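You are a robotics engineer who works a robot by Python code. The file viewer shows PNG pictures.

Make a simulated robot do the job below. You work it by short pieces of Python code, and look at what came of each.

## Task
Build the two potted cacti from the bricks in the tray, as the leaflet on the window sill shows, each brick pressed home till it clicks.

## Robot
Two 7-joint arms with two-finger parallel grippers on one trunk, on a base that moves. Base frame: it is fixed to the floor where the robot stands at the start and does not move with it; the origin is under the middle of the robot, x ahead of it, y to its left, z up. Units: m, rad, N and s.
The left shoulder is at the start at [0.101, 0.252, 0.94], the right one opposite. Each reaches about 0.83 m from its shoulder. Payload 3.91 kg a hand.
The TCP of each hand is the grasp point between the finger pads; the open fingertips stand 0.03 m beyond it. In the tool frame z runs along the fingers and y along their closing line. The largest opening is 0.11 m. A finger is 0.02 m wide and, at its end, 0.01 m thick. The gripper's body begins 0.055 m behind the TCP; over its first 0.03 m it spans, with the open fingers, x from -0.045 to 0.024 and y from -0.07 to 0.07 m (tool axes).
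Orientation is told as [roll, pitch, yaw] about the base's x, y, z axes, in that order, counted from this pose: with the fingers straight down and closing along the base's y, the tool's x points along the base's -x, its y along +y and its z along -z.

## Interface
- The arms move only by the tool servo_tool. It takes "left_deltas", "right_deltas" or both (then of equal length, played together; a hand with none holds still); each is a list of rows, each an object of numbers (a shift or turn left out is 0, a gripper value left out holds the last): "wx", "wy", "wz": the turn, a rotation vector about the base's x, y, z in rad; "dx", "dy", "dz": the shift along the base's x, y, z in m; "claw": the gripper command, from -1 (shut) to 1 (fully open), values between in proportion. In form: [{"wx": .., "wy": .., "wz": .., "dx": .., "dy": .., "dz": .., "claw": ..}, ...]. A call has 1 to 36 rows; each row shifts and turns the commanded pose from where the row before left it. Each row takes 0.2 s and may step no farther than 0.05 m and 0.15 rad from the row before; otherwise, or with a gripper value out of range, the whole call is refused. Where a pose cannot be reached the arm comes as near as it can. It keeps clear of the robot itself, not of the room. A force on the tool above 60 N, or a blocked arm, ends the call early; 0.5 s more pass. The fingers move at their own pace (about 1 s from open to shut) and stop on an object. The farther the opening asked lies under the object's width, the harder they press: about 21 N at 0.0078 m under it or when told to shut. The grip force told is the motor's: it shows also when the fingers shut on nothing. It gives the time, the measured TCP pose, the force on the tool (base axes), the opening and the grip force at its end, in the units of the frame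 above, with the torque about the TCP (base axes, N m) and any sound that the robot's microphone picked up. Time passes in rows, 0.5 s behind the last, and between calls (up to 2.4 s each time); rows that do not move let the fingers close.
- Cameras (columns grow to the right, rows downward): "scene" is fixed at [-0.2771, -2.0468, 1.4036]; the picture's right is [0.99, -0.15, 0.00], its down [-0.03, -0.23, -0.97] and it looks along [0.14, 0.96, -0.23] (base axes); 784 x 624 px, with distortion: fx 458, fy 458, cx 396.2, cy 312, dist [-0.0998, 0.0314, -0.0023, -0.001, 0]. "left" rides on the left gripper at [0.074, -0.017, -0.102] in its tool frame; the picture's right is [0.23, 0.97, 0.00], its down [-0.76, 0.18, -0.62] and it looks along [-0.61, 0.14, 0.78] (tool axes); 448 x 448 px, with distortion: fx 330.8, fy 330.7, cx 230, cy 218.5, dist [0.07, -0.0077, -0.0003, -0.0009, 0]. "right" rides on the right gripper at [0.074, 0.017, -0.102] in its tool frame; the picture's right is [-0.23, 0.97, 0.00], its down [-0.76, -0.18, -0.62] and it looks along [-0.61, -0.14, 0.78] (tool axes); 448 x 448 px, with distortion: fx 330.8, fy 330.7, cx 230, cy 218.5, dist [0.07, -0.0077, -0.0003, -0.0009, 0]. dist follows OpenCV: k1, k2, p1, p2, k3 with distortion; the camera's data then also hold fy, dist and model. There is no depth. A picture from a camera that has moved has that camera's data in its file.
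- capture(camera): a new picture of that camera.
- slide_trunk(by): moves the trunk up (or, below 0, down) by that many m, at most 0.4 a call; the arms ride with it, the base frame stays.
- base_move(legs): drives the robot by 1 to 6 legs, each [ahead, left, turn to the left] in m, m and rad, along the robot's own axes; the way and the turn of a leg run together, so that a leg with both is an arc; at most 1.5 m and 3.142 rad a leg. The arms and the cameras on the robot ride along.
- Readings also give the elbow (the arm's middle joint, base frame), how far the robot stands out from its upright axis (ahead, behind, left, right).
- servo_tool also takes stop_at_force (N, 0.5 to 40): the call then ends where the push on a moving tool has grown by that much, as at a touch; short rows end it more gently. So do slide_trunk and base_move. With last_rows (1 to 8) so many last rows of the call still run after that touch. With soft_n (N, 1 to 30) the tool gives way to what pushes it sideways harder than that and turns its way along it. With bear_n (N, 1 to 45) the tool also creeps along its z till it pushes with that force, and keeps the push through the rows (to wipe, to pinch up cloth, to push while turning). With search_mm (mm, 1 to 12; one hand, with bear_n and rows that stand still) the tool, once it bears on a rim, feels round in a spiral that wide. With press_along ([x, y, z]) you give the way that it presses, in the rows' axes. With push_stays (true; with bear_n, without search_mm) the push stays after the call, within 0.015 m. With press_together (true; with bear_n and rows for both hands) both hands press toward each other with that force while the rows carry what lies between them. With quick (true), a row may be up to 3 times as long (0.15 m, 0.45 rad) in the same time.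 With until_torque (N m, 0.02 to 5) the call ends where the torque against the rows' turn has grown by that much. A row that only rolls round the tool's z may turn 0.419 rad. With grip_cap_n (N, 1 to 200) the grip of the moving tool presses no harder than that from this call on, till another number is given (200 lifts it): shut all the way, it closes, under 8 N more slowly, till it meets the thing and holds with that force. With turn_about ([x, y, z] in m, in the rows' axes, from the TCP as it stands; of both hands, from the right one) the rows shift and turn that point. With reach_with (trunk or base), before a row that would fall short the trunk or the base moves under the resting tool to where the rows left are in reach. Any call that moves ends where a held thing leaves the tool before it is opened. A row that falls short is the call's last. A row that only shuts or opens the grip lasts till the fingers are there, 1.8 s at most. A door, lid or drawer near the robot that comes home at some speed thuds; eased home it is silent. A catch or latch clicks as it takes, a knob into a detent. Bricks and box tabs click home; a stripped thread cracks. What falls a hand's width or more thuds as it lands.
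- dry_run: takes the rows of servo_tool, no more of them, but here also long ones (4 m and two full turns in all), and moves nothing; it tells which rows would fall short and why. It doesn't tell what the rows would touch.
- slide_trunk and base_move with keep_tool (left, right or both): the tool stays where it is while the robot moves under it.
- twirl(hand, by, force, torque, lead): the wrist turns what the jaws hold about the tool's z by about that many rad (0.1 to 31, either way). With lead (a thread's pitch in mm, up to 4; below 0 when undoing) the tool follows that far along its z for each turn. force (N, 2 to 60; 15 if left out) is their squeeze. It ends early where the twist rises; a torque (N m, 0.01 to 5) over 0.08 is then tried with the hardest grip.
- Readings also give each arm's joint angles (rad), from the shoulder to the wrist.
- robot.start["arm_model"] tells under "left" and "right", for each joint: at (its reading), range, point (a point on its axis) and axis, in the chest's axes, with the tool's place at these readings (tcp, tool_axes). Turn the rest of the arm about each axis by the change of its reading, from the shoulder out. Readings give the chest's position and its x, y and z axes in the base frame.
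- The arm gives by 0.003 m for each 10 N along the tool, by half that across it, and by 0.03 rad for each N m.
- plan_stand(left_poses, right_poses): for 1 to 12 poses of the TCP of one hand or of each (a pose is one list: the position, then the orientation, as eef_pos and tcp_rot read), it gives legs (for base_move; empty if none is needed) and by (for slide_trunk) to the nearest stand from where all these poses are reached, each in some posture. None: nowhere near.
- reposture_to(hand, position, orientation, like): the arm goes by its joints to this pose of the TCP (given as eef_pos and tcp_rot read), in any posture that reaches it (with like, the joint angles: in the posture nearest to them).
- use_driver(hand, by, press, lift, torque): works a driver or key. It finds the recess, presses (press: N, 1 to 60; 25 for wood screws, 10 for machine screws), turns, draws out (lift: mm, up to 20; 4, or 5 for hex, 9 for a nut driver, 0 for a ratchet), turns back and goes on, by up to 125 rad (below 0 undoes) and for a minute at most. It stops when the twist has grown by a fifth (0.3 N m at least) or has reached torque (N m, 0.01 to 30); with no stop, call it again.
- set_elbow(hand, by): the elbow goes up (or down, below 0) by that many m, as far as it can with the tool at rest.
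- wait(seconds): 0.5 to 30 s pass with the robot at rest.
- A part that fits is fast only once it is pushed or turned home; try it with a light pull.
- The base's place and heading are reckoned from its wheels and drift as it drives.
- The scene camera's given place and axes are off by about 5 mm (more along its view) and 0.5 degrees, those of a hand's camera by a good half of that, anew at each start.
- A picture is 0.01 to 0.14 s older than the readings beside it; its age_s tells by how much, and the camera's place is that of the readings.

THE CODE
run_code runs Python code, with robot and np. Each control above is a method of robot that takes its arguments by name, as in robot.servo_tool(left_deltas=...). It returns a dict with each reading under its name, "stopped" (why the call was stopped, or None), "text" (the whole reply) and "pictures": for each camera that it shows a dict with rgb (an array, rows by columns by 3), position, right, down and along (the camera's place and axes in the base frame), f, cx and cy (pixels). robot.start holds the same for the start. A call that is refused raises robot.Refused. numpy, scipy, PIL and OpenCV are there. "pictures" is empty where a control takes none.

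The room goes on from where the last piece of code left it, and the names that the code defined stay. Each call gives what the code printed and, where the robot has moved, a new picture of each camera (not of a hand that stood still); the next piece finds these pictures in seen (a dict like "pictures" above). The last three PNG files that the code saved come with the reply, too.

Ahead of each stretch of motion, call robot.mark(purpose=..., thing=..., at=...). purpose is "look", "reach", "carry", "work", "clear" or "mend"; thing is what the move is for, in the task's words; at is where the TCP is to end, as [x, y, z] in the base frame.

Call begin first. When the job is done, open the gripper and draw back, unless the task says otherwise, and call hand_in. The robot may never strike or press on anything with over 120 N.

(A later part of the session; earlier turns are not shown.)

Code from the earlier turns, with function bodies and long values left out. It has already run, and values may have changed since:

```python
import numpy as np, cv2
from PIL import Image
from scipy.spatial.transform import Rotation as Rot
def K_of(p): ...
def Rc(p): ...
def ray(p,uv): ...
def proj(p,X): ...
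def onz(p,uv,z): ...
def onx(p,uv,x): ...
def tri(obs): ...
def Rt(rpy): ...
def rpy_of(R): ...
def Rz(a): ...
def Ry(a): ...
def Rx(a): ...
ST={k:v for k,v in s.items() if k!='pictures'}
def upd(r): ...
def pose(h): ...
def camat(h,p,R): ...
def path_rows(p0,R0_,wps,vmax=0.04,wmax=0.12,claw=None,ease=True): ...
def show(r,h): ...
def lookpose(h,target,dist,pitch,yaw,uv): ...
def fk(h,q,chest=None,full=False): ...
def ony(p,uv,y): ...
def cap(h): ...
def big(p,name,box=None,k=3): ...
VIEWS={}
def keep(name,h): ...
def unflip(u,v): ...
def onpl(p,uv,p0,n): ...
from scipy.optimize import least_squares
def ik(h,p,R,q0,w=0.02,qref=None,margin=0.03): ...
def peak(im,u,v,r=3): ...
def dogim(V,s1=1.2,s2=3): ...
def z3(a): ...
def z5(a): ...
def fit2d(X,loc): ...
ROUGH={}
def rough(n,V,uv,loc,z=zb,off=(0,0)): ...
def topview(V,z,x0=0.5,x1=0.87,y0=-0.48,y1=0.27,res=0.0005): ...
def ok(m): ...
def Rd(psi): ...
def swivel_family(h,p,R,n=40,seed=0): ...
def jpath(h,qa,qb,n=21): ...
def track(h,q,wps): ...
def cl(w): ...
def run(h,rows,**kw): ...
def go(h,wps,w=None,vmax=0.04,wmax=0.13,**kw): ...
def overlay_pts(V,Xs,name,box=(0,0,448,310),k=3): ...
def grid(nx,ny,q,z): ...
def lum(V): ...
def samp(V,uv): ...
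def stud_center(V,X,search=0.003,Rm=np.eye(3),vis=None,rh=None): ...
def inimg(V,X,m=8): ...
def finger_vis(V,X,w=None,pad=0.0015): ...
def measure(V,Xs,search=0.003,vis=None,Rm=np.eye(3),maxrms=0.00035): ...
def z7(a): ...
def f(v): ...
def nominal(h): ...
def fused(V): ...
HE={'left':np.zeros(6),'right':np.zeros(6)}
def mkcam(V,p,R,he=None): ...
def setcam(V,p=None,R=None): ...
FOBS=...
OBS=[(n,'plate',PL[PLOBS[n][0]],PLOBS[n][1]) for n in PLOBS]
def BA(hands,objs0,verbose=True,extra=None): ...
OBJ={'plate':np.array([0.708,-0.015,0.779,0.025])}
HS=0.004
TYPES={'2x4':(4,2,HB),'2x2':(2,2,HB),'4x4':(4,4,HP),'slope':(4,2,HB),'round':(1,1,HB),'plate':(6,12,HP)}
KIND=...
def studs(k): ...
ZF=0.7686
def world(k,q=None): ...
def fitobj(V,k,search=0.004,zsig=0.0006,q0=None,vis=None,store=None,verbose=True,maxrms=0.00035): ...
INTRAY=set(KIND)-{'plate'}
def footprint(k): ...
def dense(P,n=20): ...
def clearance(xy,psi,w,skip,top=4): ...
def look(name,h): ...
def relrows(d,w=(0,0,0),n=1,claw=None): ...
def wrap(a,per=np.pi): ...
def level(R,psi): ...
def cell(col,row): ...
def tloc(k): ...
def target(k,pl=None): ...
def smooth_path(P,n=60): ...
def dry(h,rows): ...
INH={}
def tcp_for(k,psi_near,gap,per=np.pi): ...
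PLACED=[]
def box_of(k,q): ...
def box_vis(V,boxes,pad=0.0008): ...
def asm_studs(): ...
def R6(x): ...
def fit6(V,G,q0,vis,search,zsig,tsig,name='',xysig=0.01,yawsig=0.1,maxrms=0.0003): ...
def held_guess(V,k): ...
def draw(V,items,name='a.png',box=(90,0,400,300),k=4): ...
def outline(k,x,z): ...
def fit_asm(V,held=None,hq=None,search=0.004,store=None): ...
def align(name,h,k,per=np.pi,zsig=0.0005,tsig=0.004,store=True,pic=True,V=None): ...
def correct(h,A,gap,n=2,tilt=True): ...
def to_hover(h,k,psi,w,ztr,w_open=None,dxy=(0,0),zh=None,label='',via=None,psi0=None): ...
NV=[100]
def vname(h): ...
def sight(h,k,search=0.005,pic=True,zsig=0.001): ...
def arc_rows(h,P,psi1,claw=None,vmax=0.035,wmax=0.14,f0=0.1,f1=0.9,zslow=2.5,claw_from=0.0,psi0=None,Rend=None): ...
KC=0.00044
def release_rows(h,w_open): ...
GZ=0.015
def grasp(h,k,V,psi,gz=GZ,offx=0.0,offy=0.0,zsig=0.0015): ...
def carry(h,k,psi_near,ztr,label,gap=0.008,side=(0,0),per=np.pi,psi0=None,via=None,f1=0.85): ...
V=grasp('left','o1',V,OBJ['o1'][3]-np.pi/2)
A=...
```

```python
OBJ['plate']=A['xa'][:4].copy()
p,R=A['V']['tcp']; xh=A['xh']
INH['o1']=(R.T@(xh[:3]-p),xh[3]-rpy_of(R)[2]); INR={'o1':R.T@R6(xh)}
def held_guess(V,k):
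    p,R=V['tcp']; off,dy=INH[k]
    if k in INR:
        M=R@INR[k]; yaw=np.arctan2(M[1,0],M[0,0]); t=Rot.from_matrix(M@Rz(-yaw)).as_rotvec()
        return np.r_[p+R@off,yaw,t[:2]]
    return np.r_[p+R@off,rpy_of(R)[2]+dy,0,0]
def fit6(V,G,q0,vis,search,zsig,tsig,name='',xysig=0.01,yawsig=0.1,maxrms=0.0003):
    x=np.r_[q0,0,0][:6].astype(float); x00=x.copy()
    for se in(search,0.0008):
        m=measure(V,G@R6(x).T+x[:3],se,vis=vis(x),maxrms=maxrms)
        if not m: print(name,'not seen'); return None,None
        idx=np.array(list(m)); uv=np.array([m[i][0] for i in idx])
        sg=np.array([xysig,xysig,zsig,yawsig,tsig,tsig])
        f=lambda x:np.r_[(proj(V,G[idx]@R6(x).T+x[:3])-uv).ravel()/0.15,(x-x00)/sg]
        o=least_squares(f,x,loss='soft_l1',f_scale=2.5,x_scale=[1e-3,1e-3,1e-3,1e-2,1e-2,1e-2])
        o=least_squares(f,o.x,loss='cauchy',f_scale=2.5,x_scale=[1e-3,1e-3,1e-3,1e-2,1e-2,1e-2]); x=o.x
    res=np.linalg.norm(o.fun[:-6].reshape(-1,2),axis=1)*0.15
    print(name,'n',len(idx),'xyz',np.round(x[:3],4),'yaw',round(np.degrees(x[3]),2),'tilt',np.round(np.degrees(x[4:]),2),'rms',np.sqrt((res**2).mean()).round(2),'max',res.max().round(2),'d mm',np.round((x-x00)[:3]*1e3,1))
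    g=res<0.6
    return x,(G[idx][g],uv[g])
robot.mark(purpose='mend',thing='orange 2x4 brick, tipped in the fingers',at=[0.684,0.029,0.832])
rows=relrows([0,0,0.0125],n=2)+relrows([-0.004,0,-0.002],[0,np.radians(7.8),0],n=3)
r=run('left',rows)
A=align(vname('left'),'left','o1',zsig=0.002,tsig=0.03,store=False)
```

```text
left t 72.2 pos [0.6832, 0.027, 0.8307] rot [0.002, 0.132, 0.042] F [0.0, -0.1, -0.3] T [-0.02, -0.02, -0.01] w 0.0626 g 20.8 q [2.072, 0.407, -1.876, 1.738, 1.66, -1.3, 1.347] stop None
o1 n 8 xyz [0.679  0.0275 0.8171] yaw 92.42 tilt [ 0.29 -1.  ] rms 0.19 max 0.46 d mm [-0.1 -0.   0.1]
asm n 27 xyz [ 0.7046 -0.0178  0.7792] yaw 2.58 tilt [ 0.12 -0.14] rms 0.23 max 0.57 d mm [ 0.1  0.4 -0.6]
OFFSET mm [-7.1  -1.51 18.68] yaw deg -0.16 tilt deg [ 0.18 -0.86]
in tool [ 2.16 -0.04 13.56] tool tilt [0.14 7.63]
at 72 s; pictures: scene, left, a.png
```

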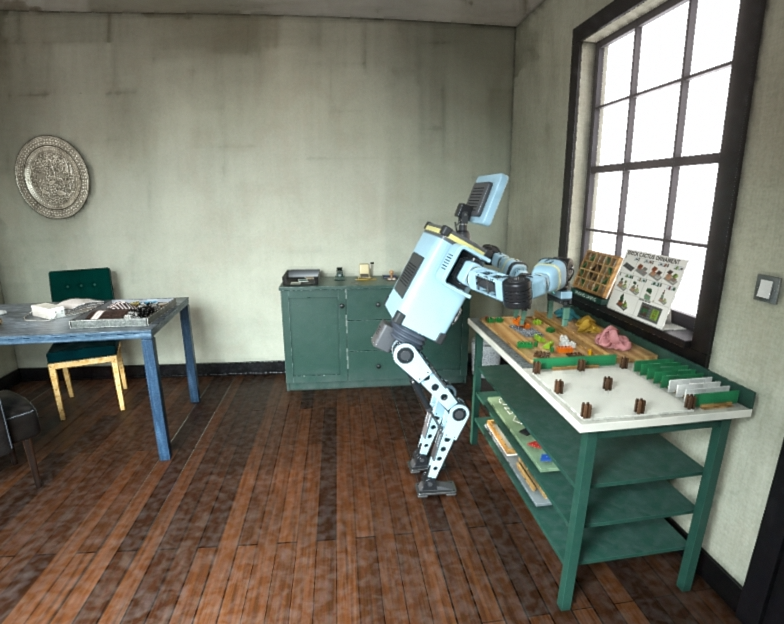

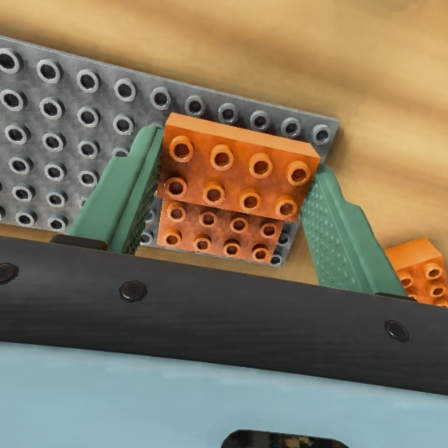

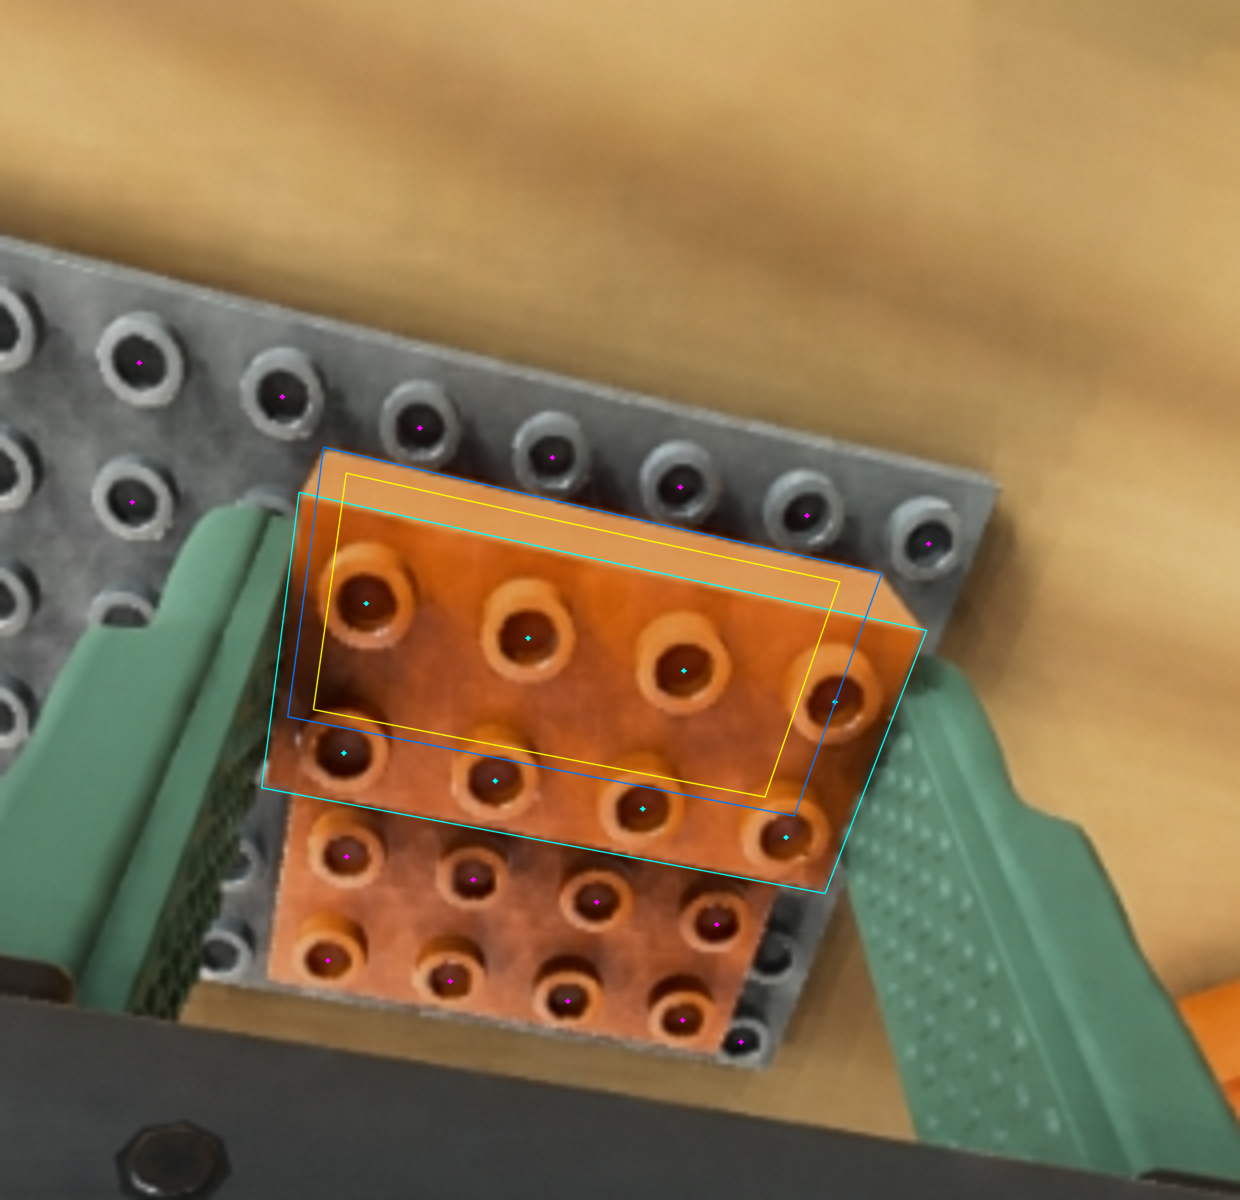

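```python
def correct(h,A,gap,n=2,tilt=True,side=(0,0)):
    d=-A['d']+[side[0],side[1],gap]; w=np.array([0,0,-A['dyaw']])
    if tilt: w[:2]=-(A['xh'][4:]-A['xa'][4:])
    p,R=A['V']['tcp']; c=A['xh'][:3]-[0,0,0.02]; d=d-np.cross(w,c-p)
    print('step mm',np.round(d*1e3,2),'deg',np.round(np.degrees(w),2))
    return relrows(d,w,n)
robot.mark(purpose='carry',thing='orange 2x4 brick',at=[0.690,0.029,0.813])
r=run('left',correct('left',A,0.0052,n=3,side=(-0.0012,0)),stop_at_force=4)
A=align(vname('left'),'left','o1',zsig=0.002,tsig=0.03,store=False,pic=False)
```

```text
step mm [  6.32   1.94 -13.54] deg [-0.18  0.86  0.16]
left t 73.2 pos [0.6892, 0.0292, 0.8184] rot [-0.002, 0.154, 0.041] F [-0.4, -0.5, -0.5] T [-0.01, 0.01, 0.01] w 0.0626 g 21.0 q [2.042, 0.4, -1.878, 1.688, 1.665, -1.295, 1.302] stop None
o1 n 8 xyz [0.6854 0.0289 0.8055] yaw 92.42 tilt [-0.09  0.18] rms 0.21 max 0.53 d mm [-0.2 -0.   0.1]
asm n 25 xyz [ 0.7044 -0.0183  0.7801] yaw 2.57 tilt [ 0.08 -0.08] rms 0.16 max 0.34 d mm [-0.1 -0.1  0.3]
OFFSET mm [-0.98 -0.05  6.2 ] yaw deg -0.15 tilt deg [-0.17  0.26]
in tool [ 2.21 -0.06 13.51] tool tilt [-0.12  8.83]
at 73 s; pictures: scene, left
```

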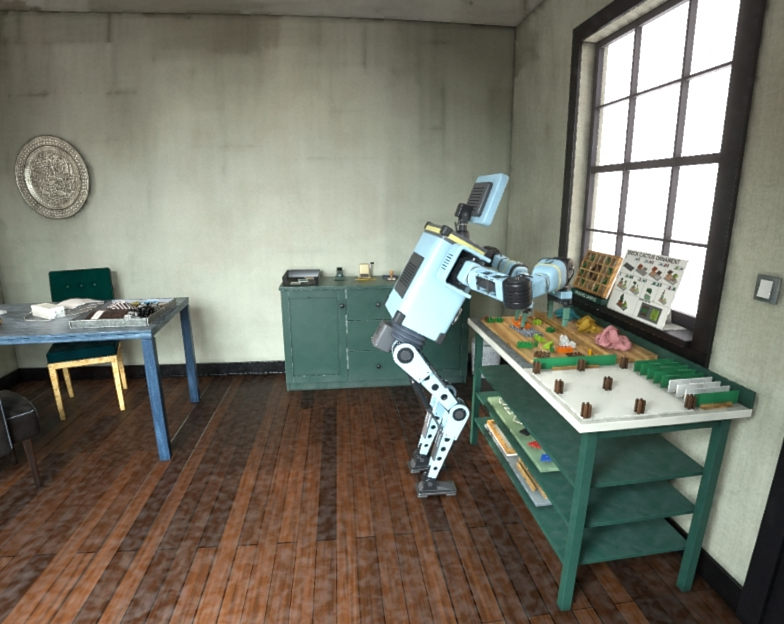

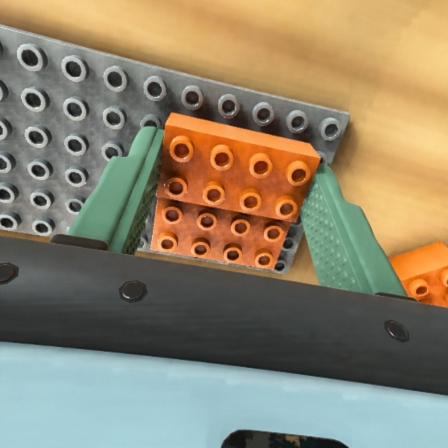

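```python
robot.mark(purpose='work',thing='orange 2x4 brick, pressed home',at=[0.690,0.029,0.812])
r=run('left',correct('left',A,0.0034,n=2,tilt=False,side=(-0.0001,0)))
A=align(vname('left'),'left','o1',zsig=0.002,tsig=0.03,store=False,pic=False)
if np.abs(A['d'][:2]).max()<0.0005:
    r=run('left',[dict(dz=0.0)]*5,bear_n=25,press_along=[0,0,-1])
    A=align(vname('left'),'left','o1',zsig=0.002,tsig=0.03,store=False,pic=False)
```

```text
step mm [ 0.87  0.1  -2.8 ] deg [0.   0.   0.15]
left t 74.0 pos [0.6906, 0.0303, 0.8155] rot [-0.006, 0.153, 0.041] F [1.1, 1.1, 2.7] T [-0.07, -0.03, 0.0] w 0.0626 g 21.2 q [2.037, 0.403, -1.878, 1.684, 1.66, -1.292, 1.297] stop None
o1 n 8 xyz [0.6858 0.0305 0.8024] yaw 92.5 tilt [-0.12  0.13] rms 0.21 max 0.53 d mm [-0.2 -0.   0.1]
asm n 26 xyz [ 0.7039 -0.0179  0.7793] yaw 2.6 tilt [ 0.05 -0.06] rms 0.2 max 0.41 d mm [-0.7  0.3 -0.4]
OFFSET mm [0.07 1.11 3.86] yaw deg -0.1 tilt deg [-0.17  0.2 ]
in tool [ 2.19 -0.06 13.53] tool tilt [-0.25  8.8 ]
at 74 s; pictures: scene
```

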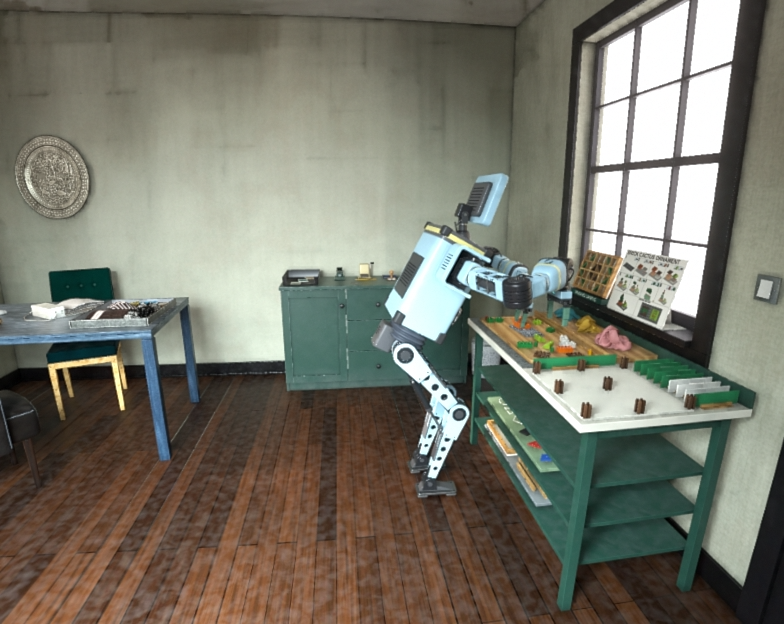

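```python
r=run('left',correct('left',A,0.0046,n=1,tilt=False,side=(-0.0001,0)))
A=align(vname('left'),'left','o1',zsig=0.002,tsig=0.03,store=False,pic=False)
if np.abs(A['d'][:2]).max()<0.0005:
    r=run('left',[dict(dz=0.0)]*5,bear_n=25,press_along=[0,0,-1])
    A=align(vname('left'),'left','o1',zsig=0.002,tsig=0.03,store=False,pic=False)
```

```text
step mm [-0.12 -1.1   0.74] deg [0.  0.  0.1]
left t 74.6 pos [0.6903, 0.0281, 0.817] rot [-0.003, 0.152, 0.046] F [0.5, -0.7, 1.2] T [0.02, 0.03, 0.04] w 0.0626 g 20.8 q [2.037, 0.4, -1.878, 1.682, 1.662, -1.292, 1.306] stop None
o1 n 8 xyz [0.6863 0.0284 0.8031] yaw 92.74 tilt [0.06 0.06] rms 0.21 max 0.54 d mm [-0.1 -0.   0.1]
asm n 25 xyz [ 0.7046 -0.0187  0.7802] yaw 2.61 tilt [ 0.04 -0.1 ] rms 0.2 max 0.49 d mm [ 0.  -0.5  0.4]
OFFSET mm [-0.16 -0.1   3.77] yaw deg 0.13 tilt deg [0.02 0.16]
in tool [ 2.18 -0.06 13.56] tool tilt [-0.11  8.74]
left t 75.8 pos [0.6903, 0.0299, 0.8123] rot [0.0, 0.152, 0.051] F [-2.9, 4.1, 20.0] T [0.14, 0.18, -0.06] w 0.0626 g 21.4 q [2.025, 0.396, -1.878, 1.67, 1.655, -1.292, 1.3] stop None
  >> heard: click
o1 n 8 xyz [0.6866 0.0295 0.7993] yaw 92.92 tilt [-0.13  0.08] rms 0.21 max 0.5 d mm [-0.2 -0.   0.2]
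asm n 25 xyz [ 0.7046 -0.0177  0.7802] yaw 2.87 tilt [ 0.09 -0.22] rms 0.22 max 0.67 d mm [0.1 0.5 0.4]
OFFSET mm [ 0.29 -0.01 -0.06] yaw deg 0.05 tilt deg [-0.22  0.3 ]
in tool [ 2.21 -0.03 13.41] tool tilt [-0.01  8.74]
at 76 s; pictures: scene, left
```

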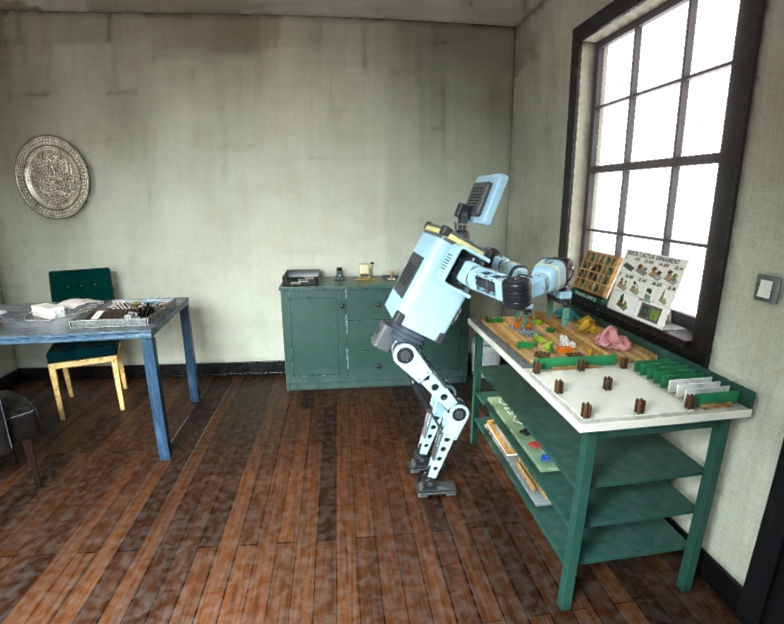

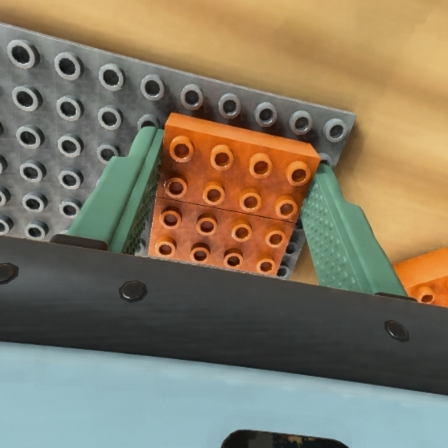

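```python
def done(k,A):
    PLACED.append(k); OBJ['plate']=A['xa'][:4].copy()
done('o1',A)
q=OBJ['o2']; print(clearance(q,q[3]-np.pi/2,0.076,'o2'))
to_hover('left','o2',q[3]-np.pi/2,0.076,0.85,w_open=0.076,label='orange 2x4 brick')
V=sight('left','o2'); VL=V
# right camera: first calibration from the views it already has
for n in('R1','R2','R3','R4'): setcam(VIEWS[n])
for n in('R1','R2','R3','R4'):
    print(n)
    for k in('b1','b2','o3','w1','w2','l1','l2','g4','c1','c2','yel','plate','o4'):
        q0=np.array(OBJ[k])
        if k=='plate':
            if n!='R1': continue
            q0=np.array([0.7094+0.006,-0.0172-0.004,0.779,0.0266])
        if k=='o4': continue
        if k=='w2': q0=np.r_[ROUGH['w2'][:2],0.7918,ROUGH['w2'][2]]
        if not inimg(VIEWS[n],world(k,q0)).any(): continue
        fitobj(VIEWS[n],k,0.006,q0=q0,zsig=0.002,maxrms=0.0004)
```

```text
[(15.3, 'rim', 1), (43.1, 'g2', -1), (50.0, 'plate', -1), (74.2, 'rim', -1)]
left t 76.7 pos [0.6904, 0.0291, 0.8118] rot [-0.002, 0.152, 0.051] F [0.1, 0.1, 0.3] T [-0.02, 0.01, -0.03] w 0.0768 g 0.1 q [2.025, 0.396, -1.876, 1.679, 1.651, -1.292, 1.311] stop None
rows 11
left t 79.3 pos [0.7415, 0.1718, 0.8295] rot [0.001, -0.001, -0.868] F [-0.4, -0.2, 0.0] T [0.01, -0.03, 0.04] w 0.0768 g 0.0 q [2.079, 0.738, -1.887, 1.745, 1.525, -1.265, 0.15] stop None
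o2 n 8 xyz [0.7407 0.1693 0.7918] yaw 40.39 rms 0.06 max 0.12 moved mm [-0.6  0.4  0. ]
in tool [-1.11 -1.4  37.16] yaw 0.14 tool tilt [ 0.03 -0.02]
R1
b1 n 13 xyz [ 0.6233 -0.3675  0.7761] yaw -32.56 rms 0.1 max 0.21 moved mm [ 0.7  0.2 -2.9]
b2 n 7 xyz [ 0.7588 -0.4096  0.7779] yaw -1.35 rms 0.19 max 0.33 moved mm [ 1.  -0.1 -1.1]
o3 n 7 xyz [ 0.743  -0.3398  0.7908] yaw -5.44 rms 0.06 max 0.16 moved mm [ 1.2  0.5 -1. ]
w1 n 6 xyz [ 0.787  -0.2843  0.7917] yaw -3.18 rms 0.09 max 0.16 moved mm [ 0.9  0.6 -0.1]
w2 n 5 xyz [ 0.814  -0.2092  0.7907] yaw 68.94 rms 0.08 max 0.16 moved mm [ 1.6  1.1 -1.1]
l1 n 3 xyz [ 0.7032 -0.2655  0.7917] yaw -134.96 rms 0.09 max 0.17 moved mm [ 0.5  0.3 -0.1]
l2 n 3 xyz [ 0.7125 -0.1679  0.7914] yaw 88.64 rms 0.1 max 0.18 moved mm [ 0.8  1.3 -0.4]
c1 n 1 xyz [ 0.6506 -0.2515  0.7918] yaw 0.0 rms 0.0 max 0.0 moved mm [0.7 0.7 0. ]
c2 n 1 xyz [ 0.6858 -0.3325  0.7918] yaw 0.0 rms 0.0 max 0.0 moved mm [0.8 0.6 0. ]
yel n 1 xyz [ 0.8269 -0.4     0.7918] yaw 0.0 rms 0.0 max 0.0 moved mm [ 1.3 -0.1  0. ]
plate n 5 xyz [ 0.7167 -0.0181  0.778 ] yaw 1.36 rms 0.13 max 0.22 moved mm [ 1.3  3.1 -1. ]
R2
b1 n 15 xyz [ 0.6238 -0.3664  0.7754] yaw -32.7 rms 0.08 max 0.18 moved mm [ 1.3  1.4 -3.6]
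b2 n 13 xyz [ 0.7599 -0.4086  0.7761] yaw -1.32 rms 0.2 max 0.44 moved mm [ 2.   0.9 -2.9]
o3 n 8 xyz [ 0.7435 -0.3391  0.7896] yaw -5.51 rms 0.11 max 0.23 moved mm [ 1.7  1.1 -2.2]
w1 n 3 xyz [ 0.7881 -0.2836  0.7897] yaw -3.64 rms 0.11 max 0.2 moved mm [ 2.   1.3 -2.1]
w2 n 3 xyz [ 0.8136 -0.2092  0.791 ] yaw 69.04 rms 0.08 max 0.14 moved mm [ 1.2  1.1 -0.8]
l1 n 2 xyz [ 0.704  -0.265   0.7905] yaw -136.17 rms 0.14 max 0.17 moved mm [ 1.3  0.9 -1.3]
l2 not seen
g4 n 5 xyz [ 0.5981 -0.2504  0.7888] yaw -15.49 rms 0.13 max 0.22 moved mm [ 5.4  1.2 -3. ]
c1 n 1 xyz [ 0.6508 -0.252   0.7918] yaw 0.0 rms 0.0 max 0.0 moved mm [0.8 0.3 0. ]
c2 n 1 xyz [ 0.6854 -0.3325  0.7918] yaw 0.0 rms 0.0 max 0.0 moved mm [0.5 0.6 0. ]
yel not seen
R3
b1 n 1 xyz [ 0.6223 -0.3676  0.779 ] yaw -32.3 rms 0.0 max 0.0 moved mm [-0.2  0.1  0. ]
b2 n 16 xyz [ 0.7591 -0.4105  0.7747] yaw -0.9 rms 0.1 max 0.25 moved mm [ 1.2 -1.  -4.3]
o3 n 8 xyz [ 0.7429 -0.3405  0.7883] yaw -5.33 rms 0.08 max 0.17 moved mm [ 1.1 -0.3 -3.5]
w1 n 8 xyz [ 0.7867 -0.2848  0.7897] yaw -3.18 rms 0.08 max 0.13 moved mm [ 0.6  0.1 -2.1]
w2 n 4 xyz [ 0.813  -0.2097  0.7896] yaw 69.34 rms 0.11 max 0.19 moved mm [ 0.6  0.6 -2.2]
l1 n 4 xyz [ 0.7031 -0.2658  0.789 ] yaw -135.25 rms 0.1 max 0.2 moved mm [ 0.4  0.  -2.8]
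l2 n 4 xyz [ 0.7119 -0.1683  0.7903] yaw 88.74 rms 0.07 max 0.15 moved mm [ 0.2  0.9 -1.5]
c2 n 1 xyz [ 0.6851 -0.333   0.7918] yaw 0.0 rms 0.0 max 0.0 moved mm [0.2 0.1 0. ]
yel n 1 xyz [ 0.8252 -0.3996  0.7918] yaw 0.0 rms 0.0 max 0.0 moved mm [-0.5  0.3  0. ]
R4
b1 n 14 xyz [ 0.6238 -0.3679  0.7758] yaw -32.69 rms 0.13 max 0.37 moved mm [ 1.2 -0.2 -3.2]
b2 n 16 xyz [ 0.76   -0.4101  0.7759] yaw -0.84 rms 0.15 max 0.38 moved mm [ 2.2 -0.6 -3.1]
o3 not seen
w1 not seen
c2 not seen
yel n 1 xyz [ 0.8256 -0.401   0.7918] yaw 0.0 rms 0.0 max 0.0 moved mm [-0.1 -1.1  0. ]
at 79 s; pictures: scene, left, a.png
```

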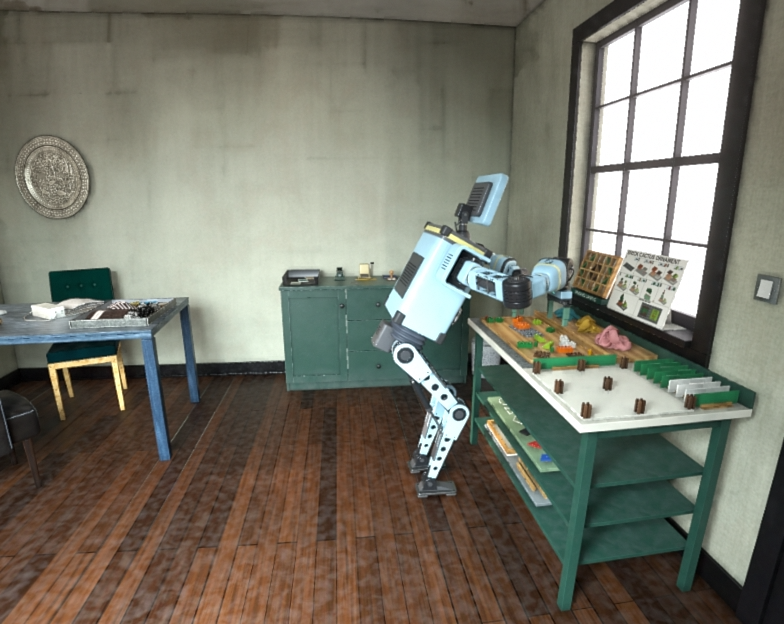

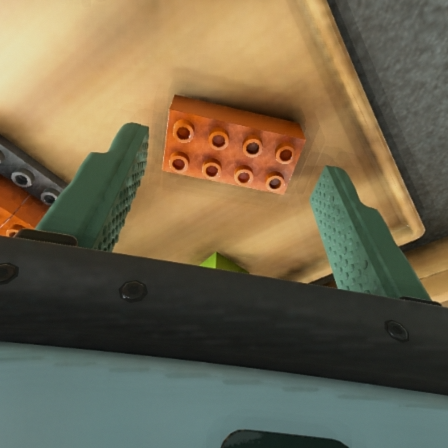

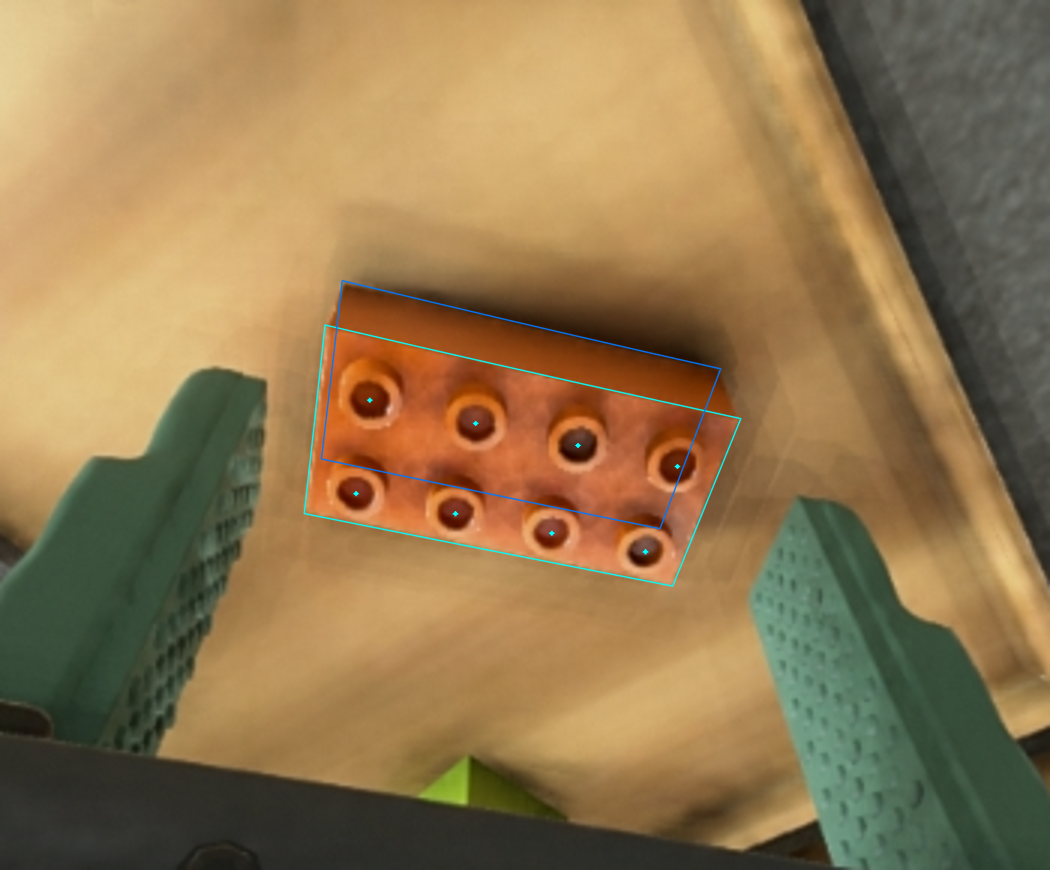

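```python
def fcrops(items,name='a.png'):
    crops=[]
    for n,cs in items:
        row=[]
        for c in cs:
            im=VIEWS[n]['rgb'][c[1]-14:c[1]+14,c[0]-14:c[0]+14]; im=cv2.resize(im,None,fx=14,fy=14,interpolation=cv2.INTER_CUBIC)
            cv2.drawMarker(im,(203,203),(255,0,255),cv2.MARKER_CROSS,14,2); row.append(im)
        crops.append(np.hstack(row))
    Image.fromarray(np.vstack(crops)).save(name)
fcrops([(n,[(355,127),(111,177),(128,210),(356,167)]) for n in('R1','R4','leaf2')])
```

```text
at 79 s; pictures: a.png
```

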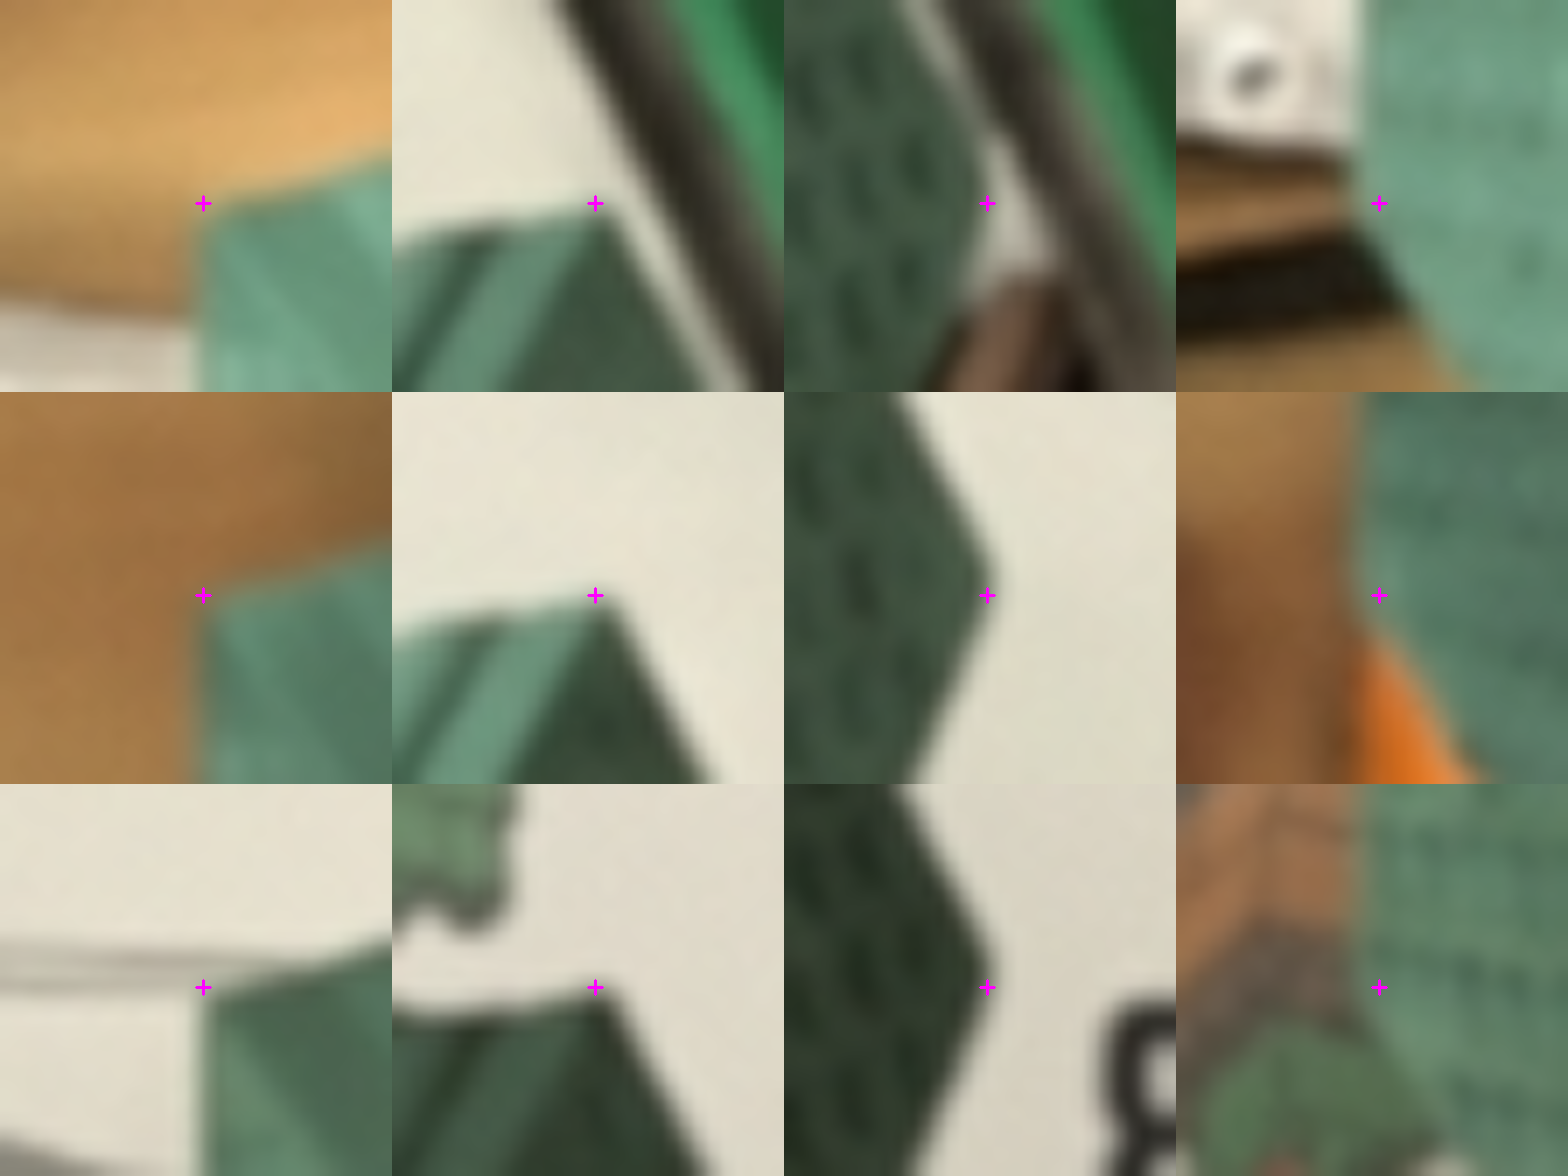

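```python
FOBS['right']=[(0.1101,(354.8,127.5),(111.9,177.1),(128.8,209.0))]
import io,contextlib
with contextlib.redirect_stdout(io.StringIO()):
  for n in('R1','R2','R3','R4'):
    for k in('b1','b2','o3','w1','w2','l1','l2','g4','c1','c2','yel','plate'):
        q0=np.array(OBJ[k])
        if k=='plate':
            if n!='R1': continue
            q0=np.array([0.7167,-0.0181,0.778,0.024])
        if k=='w2': q0=np.r_[0.8136,-0.2092,0.791,ROUGH['w2'][2]]
        if not inimg(VIEWS[n],world(k,q0)).any(): continue
        fitobj(VIEWS[n],k,0.006,q0=q0,zsig=0.002,maxrms=0.0004,store=n)
  for n in('L3','L4'): fitobj(VIEWS[n],'w2',0.003,store=n)
def BA(hands,objs0,verbose=True):
    obs=[o_ for o_ in OBS if VIEWS[o_[0]]['hand'] in hands]
    vn=sorted({o_[0] for o_ in obs}); on=sorted({o_[1] for o_ in obs})
    x0=np.r_[np.concatenate([HE[h] for h in hands]),0.0097,0.03,0.001,ZF,np.concatenate([objs0[k.split('#')[0]] for k in on]),np.zeros(6*len(vn))]
    a=6*len(hands); b=a+4; c=b+4*len(on)
    def f(x):
        res=[]; he={h:x[6*i:6*i+6] for i,h in enumerate(hands)}; xa,za,ya,zf=x[a:b]
        for h in hands:
            res+=[he[h][:3]/0.003,he[h][3:]/0.006]
            cam=mkcam(VIEWS['L1' if h=='left' else 'R1'],np.zeros(3),np.eye(3),he[h]); sg=1 if h=='left' else -1
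            for w,A,B,Bf in FOBS[h]:
                res.append((proj(cam,[[xa,-sg*(w/2+ya),za],[xa,sg*(w/2+ya),za],[-xa,sg*(w/2+ya),za]])-[A,B,Bf]).ravel()/np.array([.4,.4,.4,.4,.6,.9]))
        res.append([(za-0.03)/0.001,ya/0.001])
        for i,k in enumerate(on):
            q=x[b+4*i:][:4]; res.append([(q[2]-zf-TYPES[KIND[k.split('#')[0]]][2]-HS)/0.0002,(q[3]-x0[b+4*i+3])/0.5])
        cams={}
        for i,n in enumerate(vn):
            d=x[c+6*i:c+6*i+6]; V=VIEWS[n]; p,R=fused(V)
            cams[n]=mkcam(V,p+d[:3],Rot.from_rotvec(d[3:]).as_matrix()@R,he[V['hand']]); res+=[d[:3]/0.0006,d[3:]/0.0015]
        for n,k,loc,uv in obs:
            q=x[b+4*on.index(k):][:4]; res.append((proj(cams[n],loc@Rz(q[3]).T+q[:3])-uv).ravel()/(0.18*max(1,np.sqrt(len(loc)/16))))
        return np.concatenate(res)
    o=least_squares(f,x0,x_scale=0.001,loss='soft_l1',f_scale=2.0,max_nfev=25); x=o.x
    sd=np.sqrt(np.abs(np.diag(np.linalg.pinv(o.jac.T@o.jac))))
    for i,h in enumerate(hands):
        HE[h]=x[6*i:6*i+6]
        if verbose: print(h,'he mm/mrad',np.round(HE[h]*1e3,2),'sd',np.round(sd[6*i:6*i+6]*1e3,2))
    objs={k:x[b+4*i:b+4*i+4] for i,k in enumerate(on)}
    if verbose:
        print('finger,floor',np.round(x[a:b]*1e3,2),'chi',np.sqrt((o.fun**2).mean()).round(2))
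        for k in on: print(k,objs[k])
        print('view corr rms',np.round(x[c:].reshape(-1,6).std(0)*1e3,2))
    return objs,{n:x[c+6*i:c+6*i+6] for i,n in enumerate(vn)}
O0=dict(OBJ); O0['plate']=np.array([0.7096,-0.0172,0.7793,0.0265]); O0['o1']=np.array([0.6037,0.0798,0.7918,0.8918])
objs,vc=BA(['left','right'],O0)
for k in objs:
    if k in INTRAY and k!='o2': OBJ[k]=objs[k]
```

```text
left he mm/mrad [-1.55 -2.2  -0.13  0.09  1.83 -0.9 ] sd [0.36 0.2  1.04 1.05 1.44 1.23]
right he mm/mrad [ 4.53  0.46 -4.09  2.31  2.99 -6.79] sd [0.35 0.3  1.04 1.32 1.44 1.26]
finger,floor [  9.71  30.44   1.06 768.81] chi 0.52
b1 [ 0.6178 -0.368   0.7792 -0.5628]
b2 [ 0.7544 -0.4092  0.7793 -0.0096]
c1 [ 0.6449 -0.2514  0.792  -0.    ]
c2 [ 0.6808 -0.3327  0.792   0.    ]
g1 [0.5878 0.1765 0.792  0.1497]
g2 [0.6379 0.1728 0.792  0.4549]
g3 [ 0.821  -0.0485  0.792   0.4047]
g4 [ 0.5912 -0.2518  0.792  -0.2644]
l1 [ 0.6979 -0.265   0.792  -2.3535]
l2 [ 0.7063 -0.1668  0.7921  1.5568]
lime [0.8197 0.0991 0.792  0.1887]
o1 [0.6039 0.0799 0.792  0.8916]
o2 [0.7411 0.1687 0.792  0.7077]
o3 [ 0.738  -0.3395  0.792  -0.0878]
plate [ 0.7095 -0.0172  0.7792  0.0267]
red [ 0.5829  0.217   0.792  -0.    ]
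w1 [ 0.7821 -0.2834  0.792  -0.0503]
w2 [ 0.8081 -0.208   0.792   1.209 ]
yel [ 0.823  -0.3993  0.792  -0.    ]
view corr rms [0.22 0.36 0.46 0.37 0.55 0.8 ]
at 79 s; pictures: none, as the robot has not moved
```

```python
for n in('R1','R2','R3','R4'): setcam(VIEWS[n])
print('tray outer top',onz(VIEWS['R1'],z5([(160,975),(0,500),(1000,835)]),0.78))
TRAY=np.array([[0.545,-0.436],[0.831,-0.441],[0.848,0.222],[0.556,0.231]])
q=OBJ['w1']; print(clearance(q,q[3],0.044,'w1')); q2=OBJ['w2']; print(clearance(q2,q2[3]-np.pi/2,0.072,'w2'))
to_hover('right','w1',q[3],0.044,0.87,label='white 2x4 brick',zh=0.832)
V=sight('right','w1')
```

```text
tray outer top [[ 0.835  -0.4473  0.78  ]
 [ 0.6841 -0.4421  0.78  ]
 [ 0.843  -0.1892  0.78  ]]
[(9.8, 'o3', -1), (12.6, 'w2', 1), (41.3, 'l1', 1), (41.6, 'rim', 1)]
[(3.3, 'rim', 1), (12.2, 'w1', -1), (30.9, 'rim', -1), (49.8, 'l1', -1)]
rows 12
right t 82.0 pos [0.7801, -0.2838, 0.8323] rot [0.003, 0.0, -0.045] F [0.3, 0.2, -0.1] T [-0.03, 0.01, 0.02] w 0.0439 g 0.0 q [1.581, 0.656, -1.131, 1.56, 1.19, -1.682, 0.838] stop None
w1 n 8 xyz [ 0.7822 -0.2833  0.7923] yaw -2.57 rms 0.07 max 0.13 moved mm [0.  0.1 0.3]
in tool [-0.62  1.22 40.61] yaw -0.02 tool tilt [ 0.19 -0.02]
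at 82 s; pictures: scene, right, a.png
```

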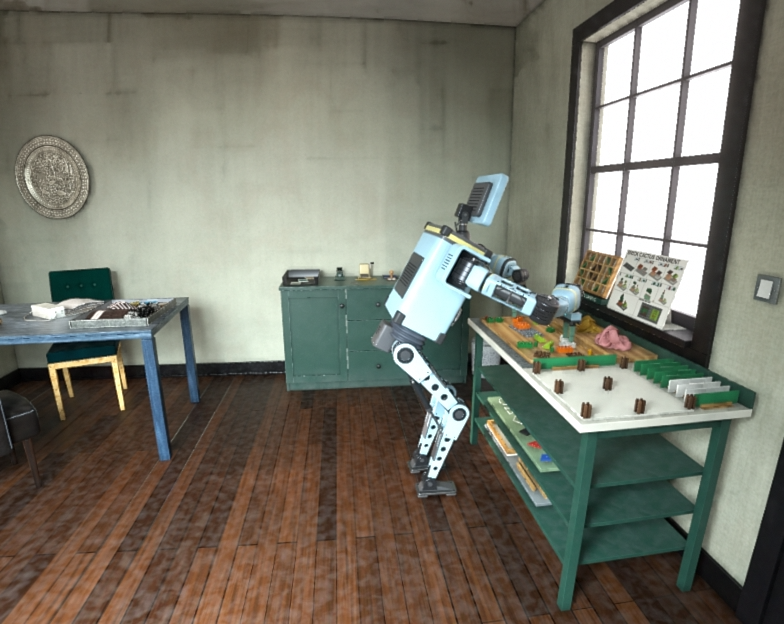

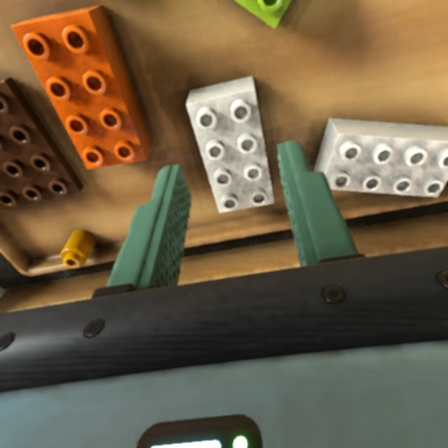

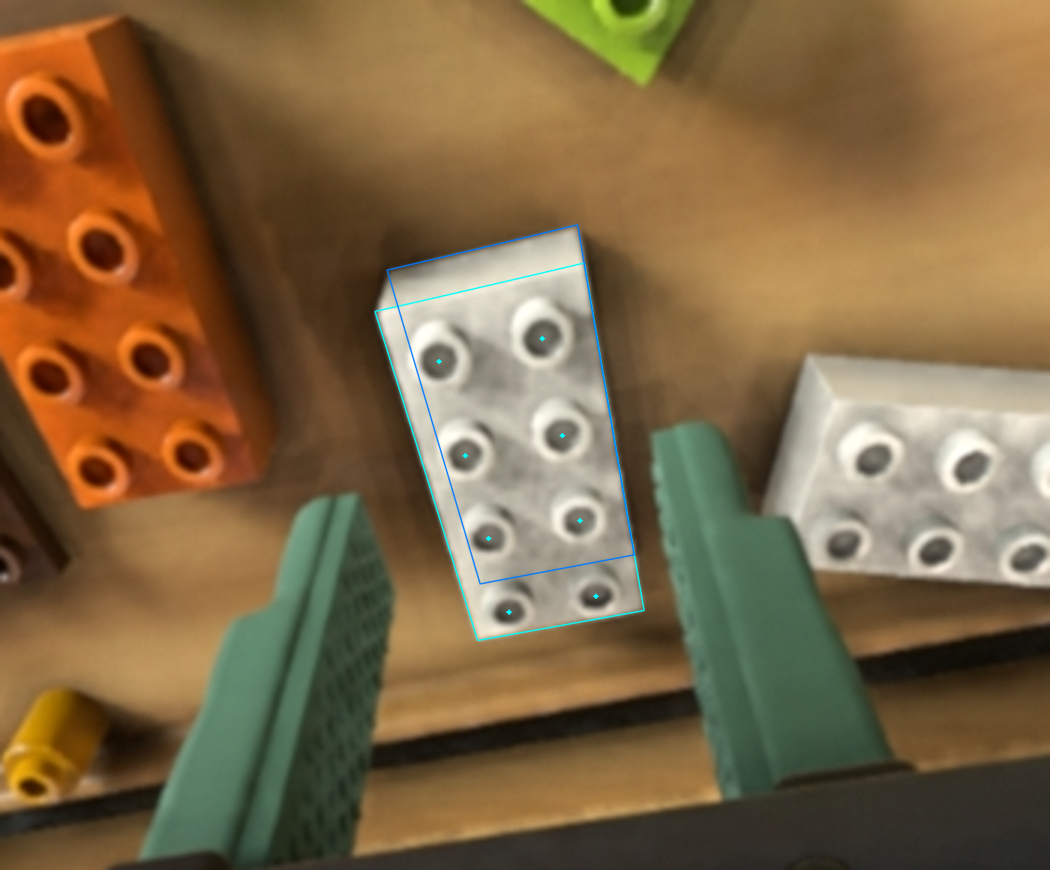

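```python
V=grasp('right','w1',V,OBJ['w1'][3])
if V is not None:
    carry('right','w1',1.6,0.846,'white 2x4 brick',gap=0.0085)
    A=align(vname('right'),'right','w1',zsig=0.002,tsig=0.01,store=False)
```

```text
step [  0.7   1.3 -25.6] [-0.19  0.03 -0.02]
right t 83.5 pos [0.7823, -0.2831, 0.8068] rot [-0.003, 0.001, -0.052] F [-0.6, -0.3, -0.7] T [0.03, 0.02, 0.0] w 0.0439 g 0.1 q [1.545, 0.639, -1.147, 1.527, 1.155, -1.641, 0.831] stop None
right t 84.4 pos [0.7822, -0.2831, 0.8067] rot [-0.003, 0.001, -0.052] F [0.5, -1.1, 0.3] T [0.0, -0.01, -0.01] w 0.0305 g 20.7 q [1.545, 0.639, -1.147, 1.527, 1.155, -1.641, 0.831] stop None
w1 n 8 xyz [ 0.7825 -0.2832  0.7928] yaw -2.58 rms 0.13 max 0.25 moved mm [0.2 0.1 1. ]
in hand [-0.24  0.09 13.95] 0.39
rows 17 to [ 0.7231 -0.0651  0.8218] 92.5
right t 88.1 pos [0.7246, -0.0648, 0.823] rot [0.006, -0.002, 1.616] F [0.2, -1.4, 0.1] T [-0.01, -0.02, -0.01] w 0.0305 g 20.9 q [1.686, 0.227, -1.389, 1.527, 1.204, -1.642, -0.365] stop None
w1 n 8 xyz [ 0.7247 -0.065   0.8091] yaw 92.7 tilt [0.32 0.58] rms 0.22 max 0.51 d mm [-0.1  0.2 -0.3]
asm n 16 xyz [ 0.704  -0.0193  0.78  ] yaw 2.9 tilt [-0.12 -0.09] rms 0.18 max 0.48 d mm [-0.6 -1.5 -0.2]
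OFFSET mm [2.18 1.38 9.83] yaw deg -0.2 tilt deg [0.44 0.67]
in tool [-0.42  0.21 14.29] tool tilt [ 0.4  -0.04]
at 88 s; pictures: scene, right, a.png
```

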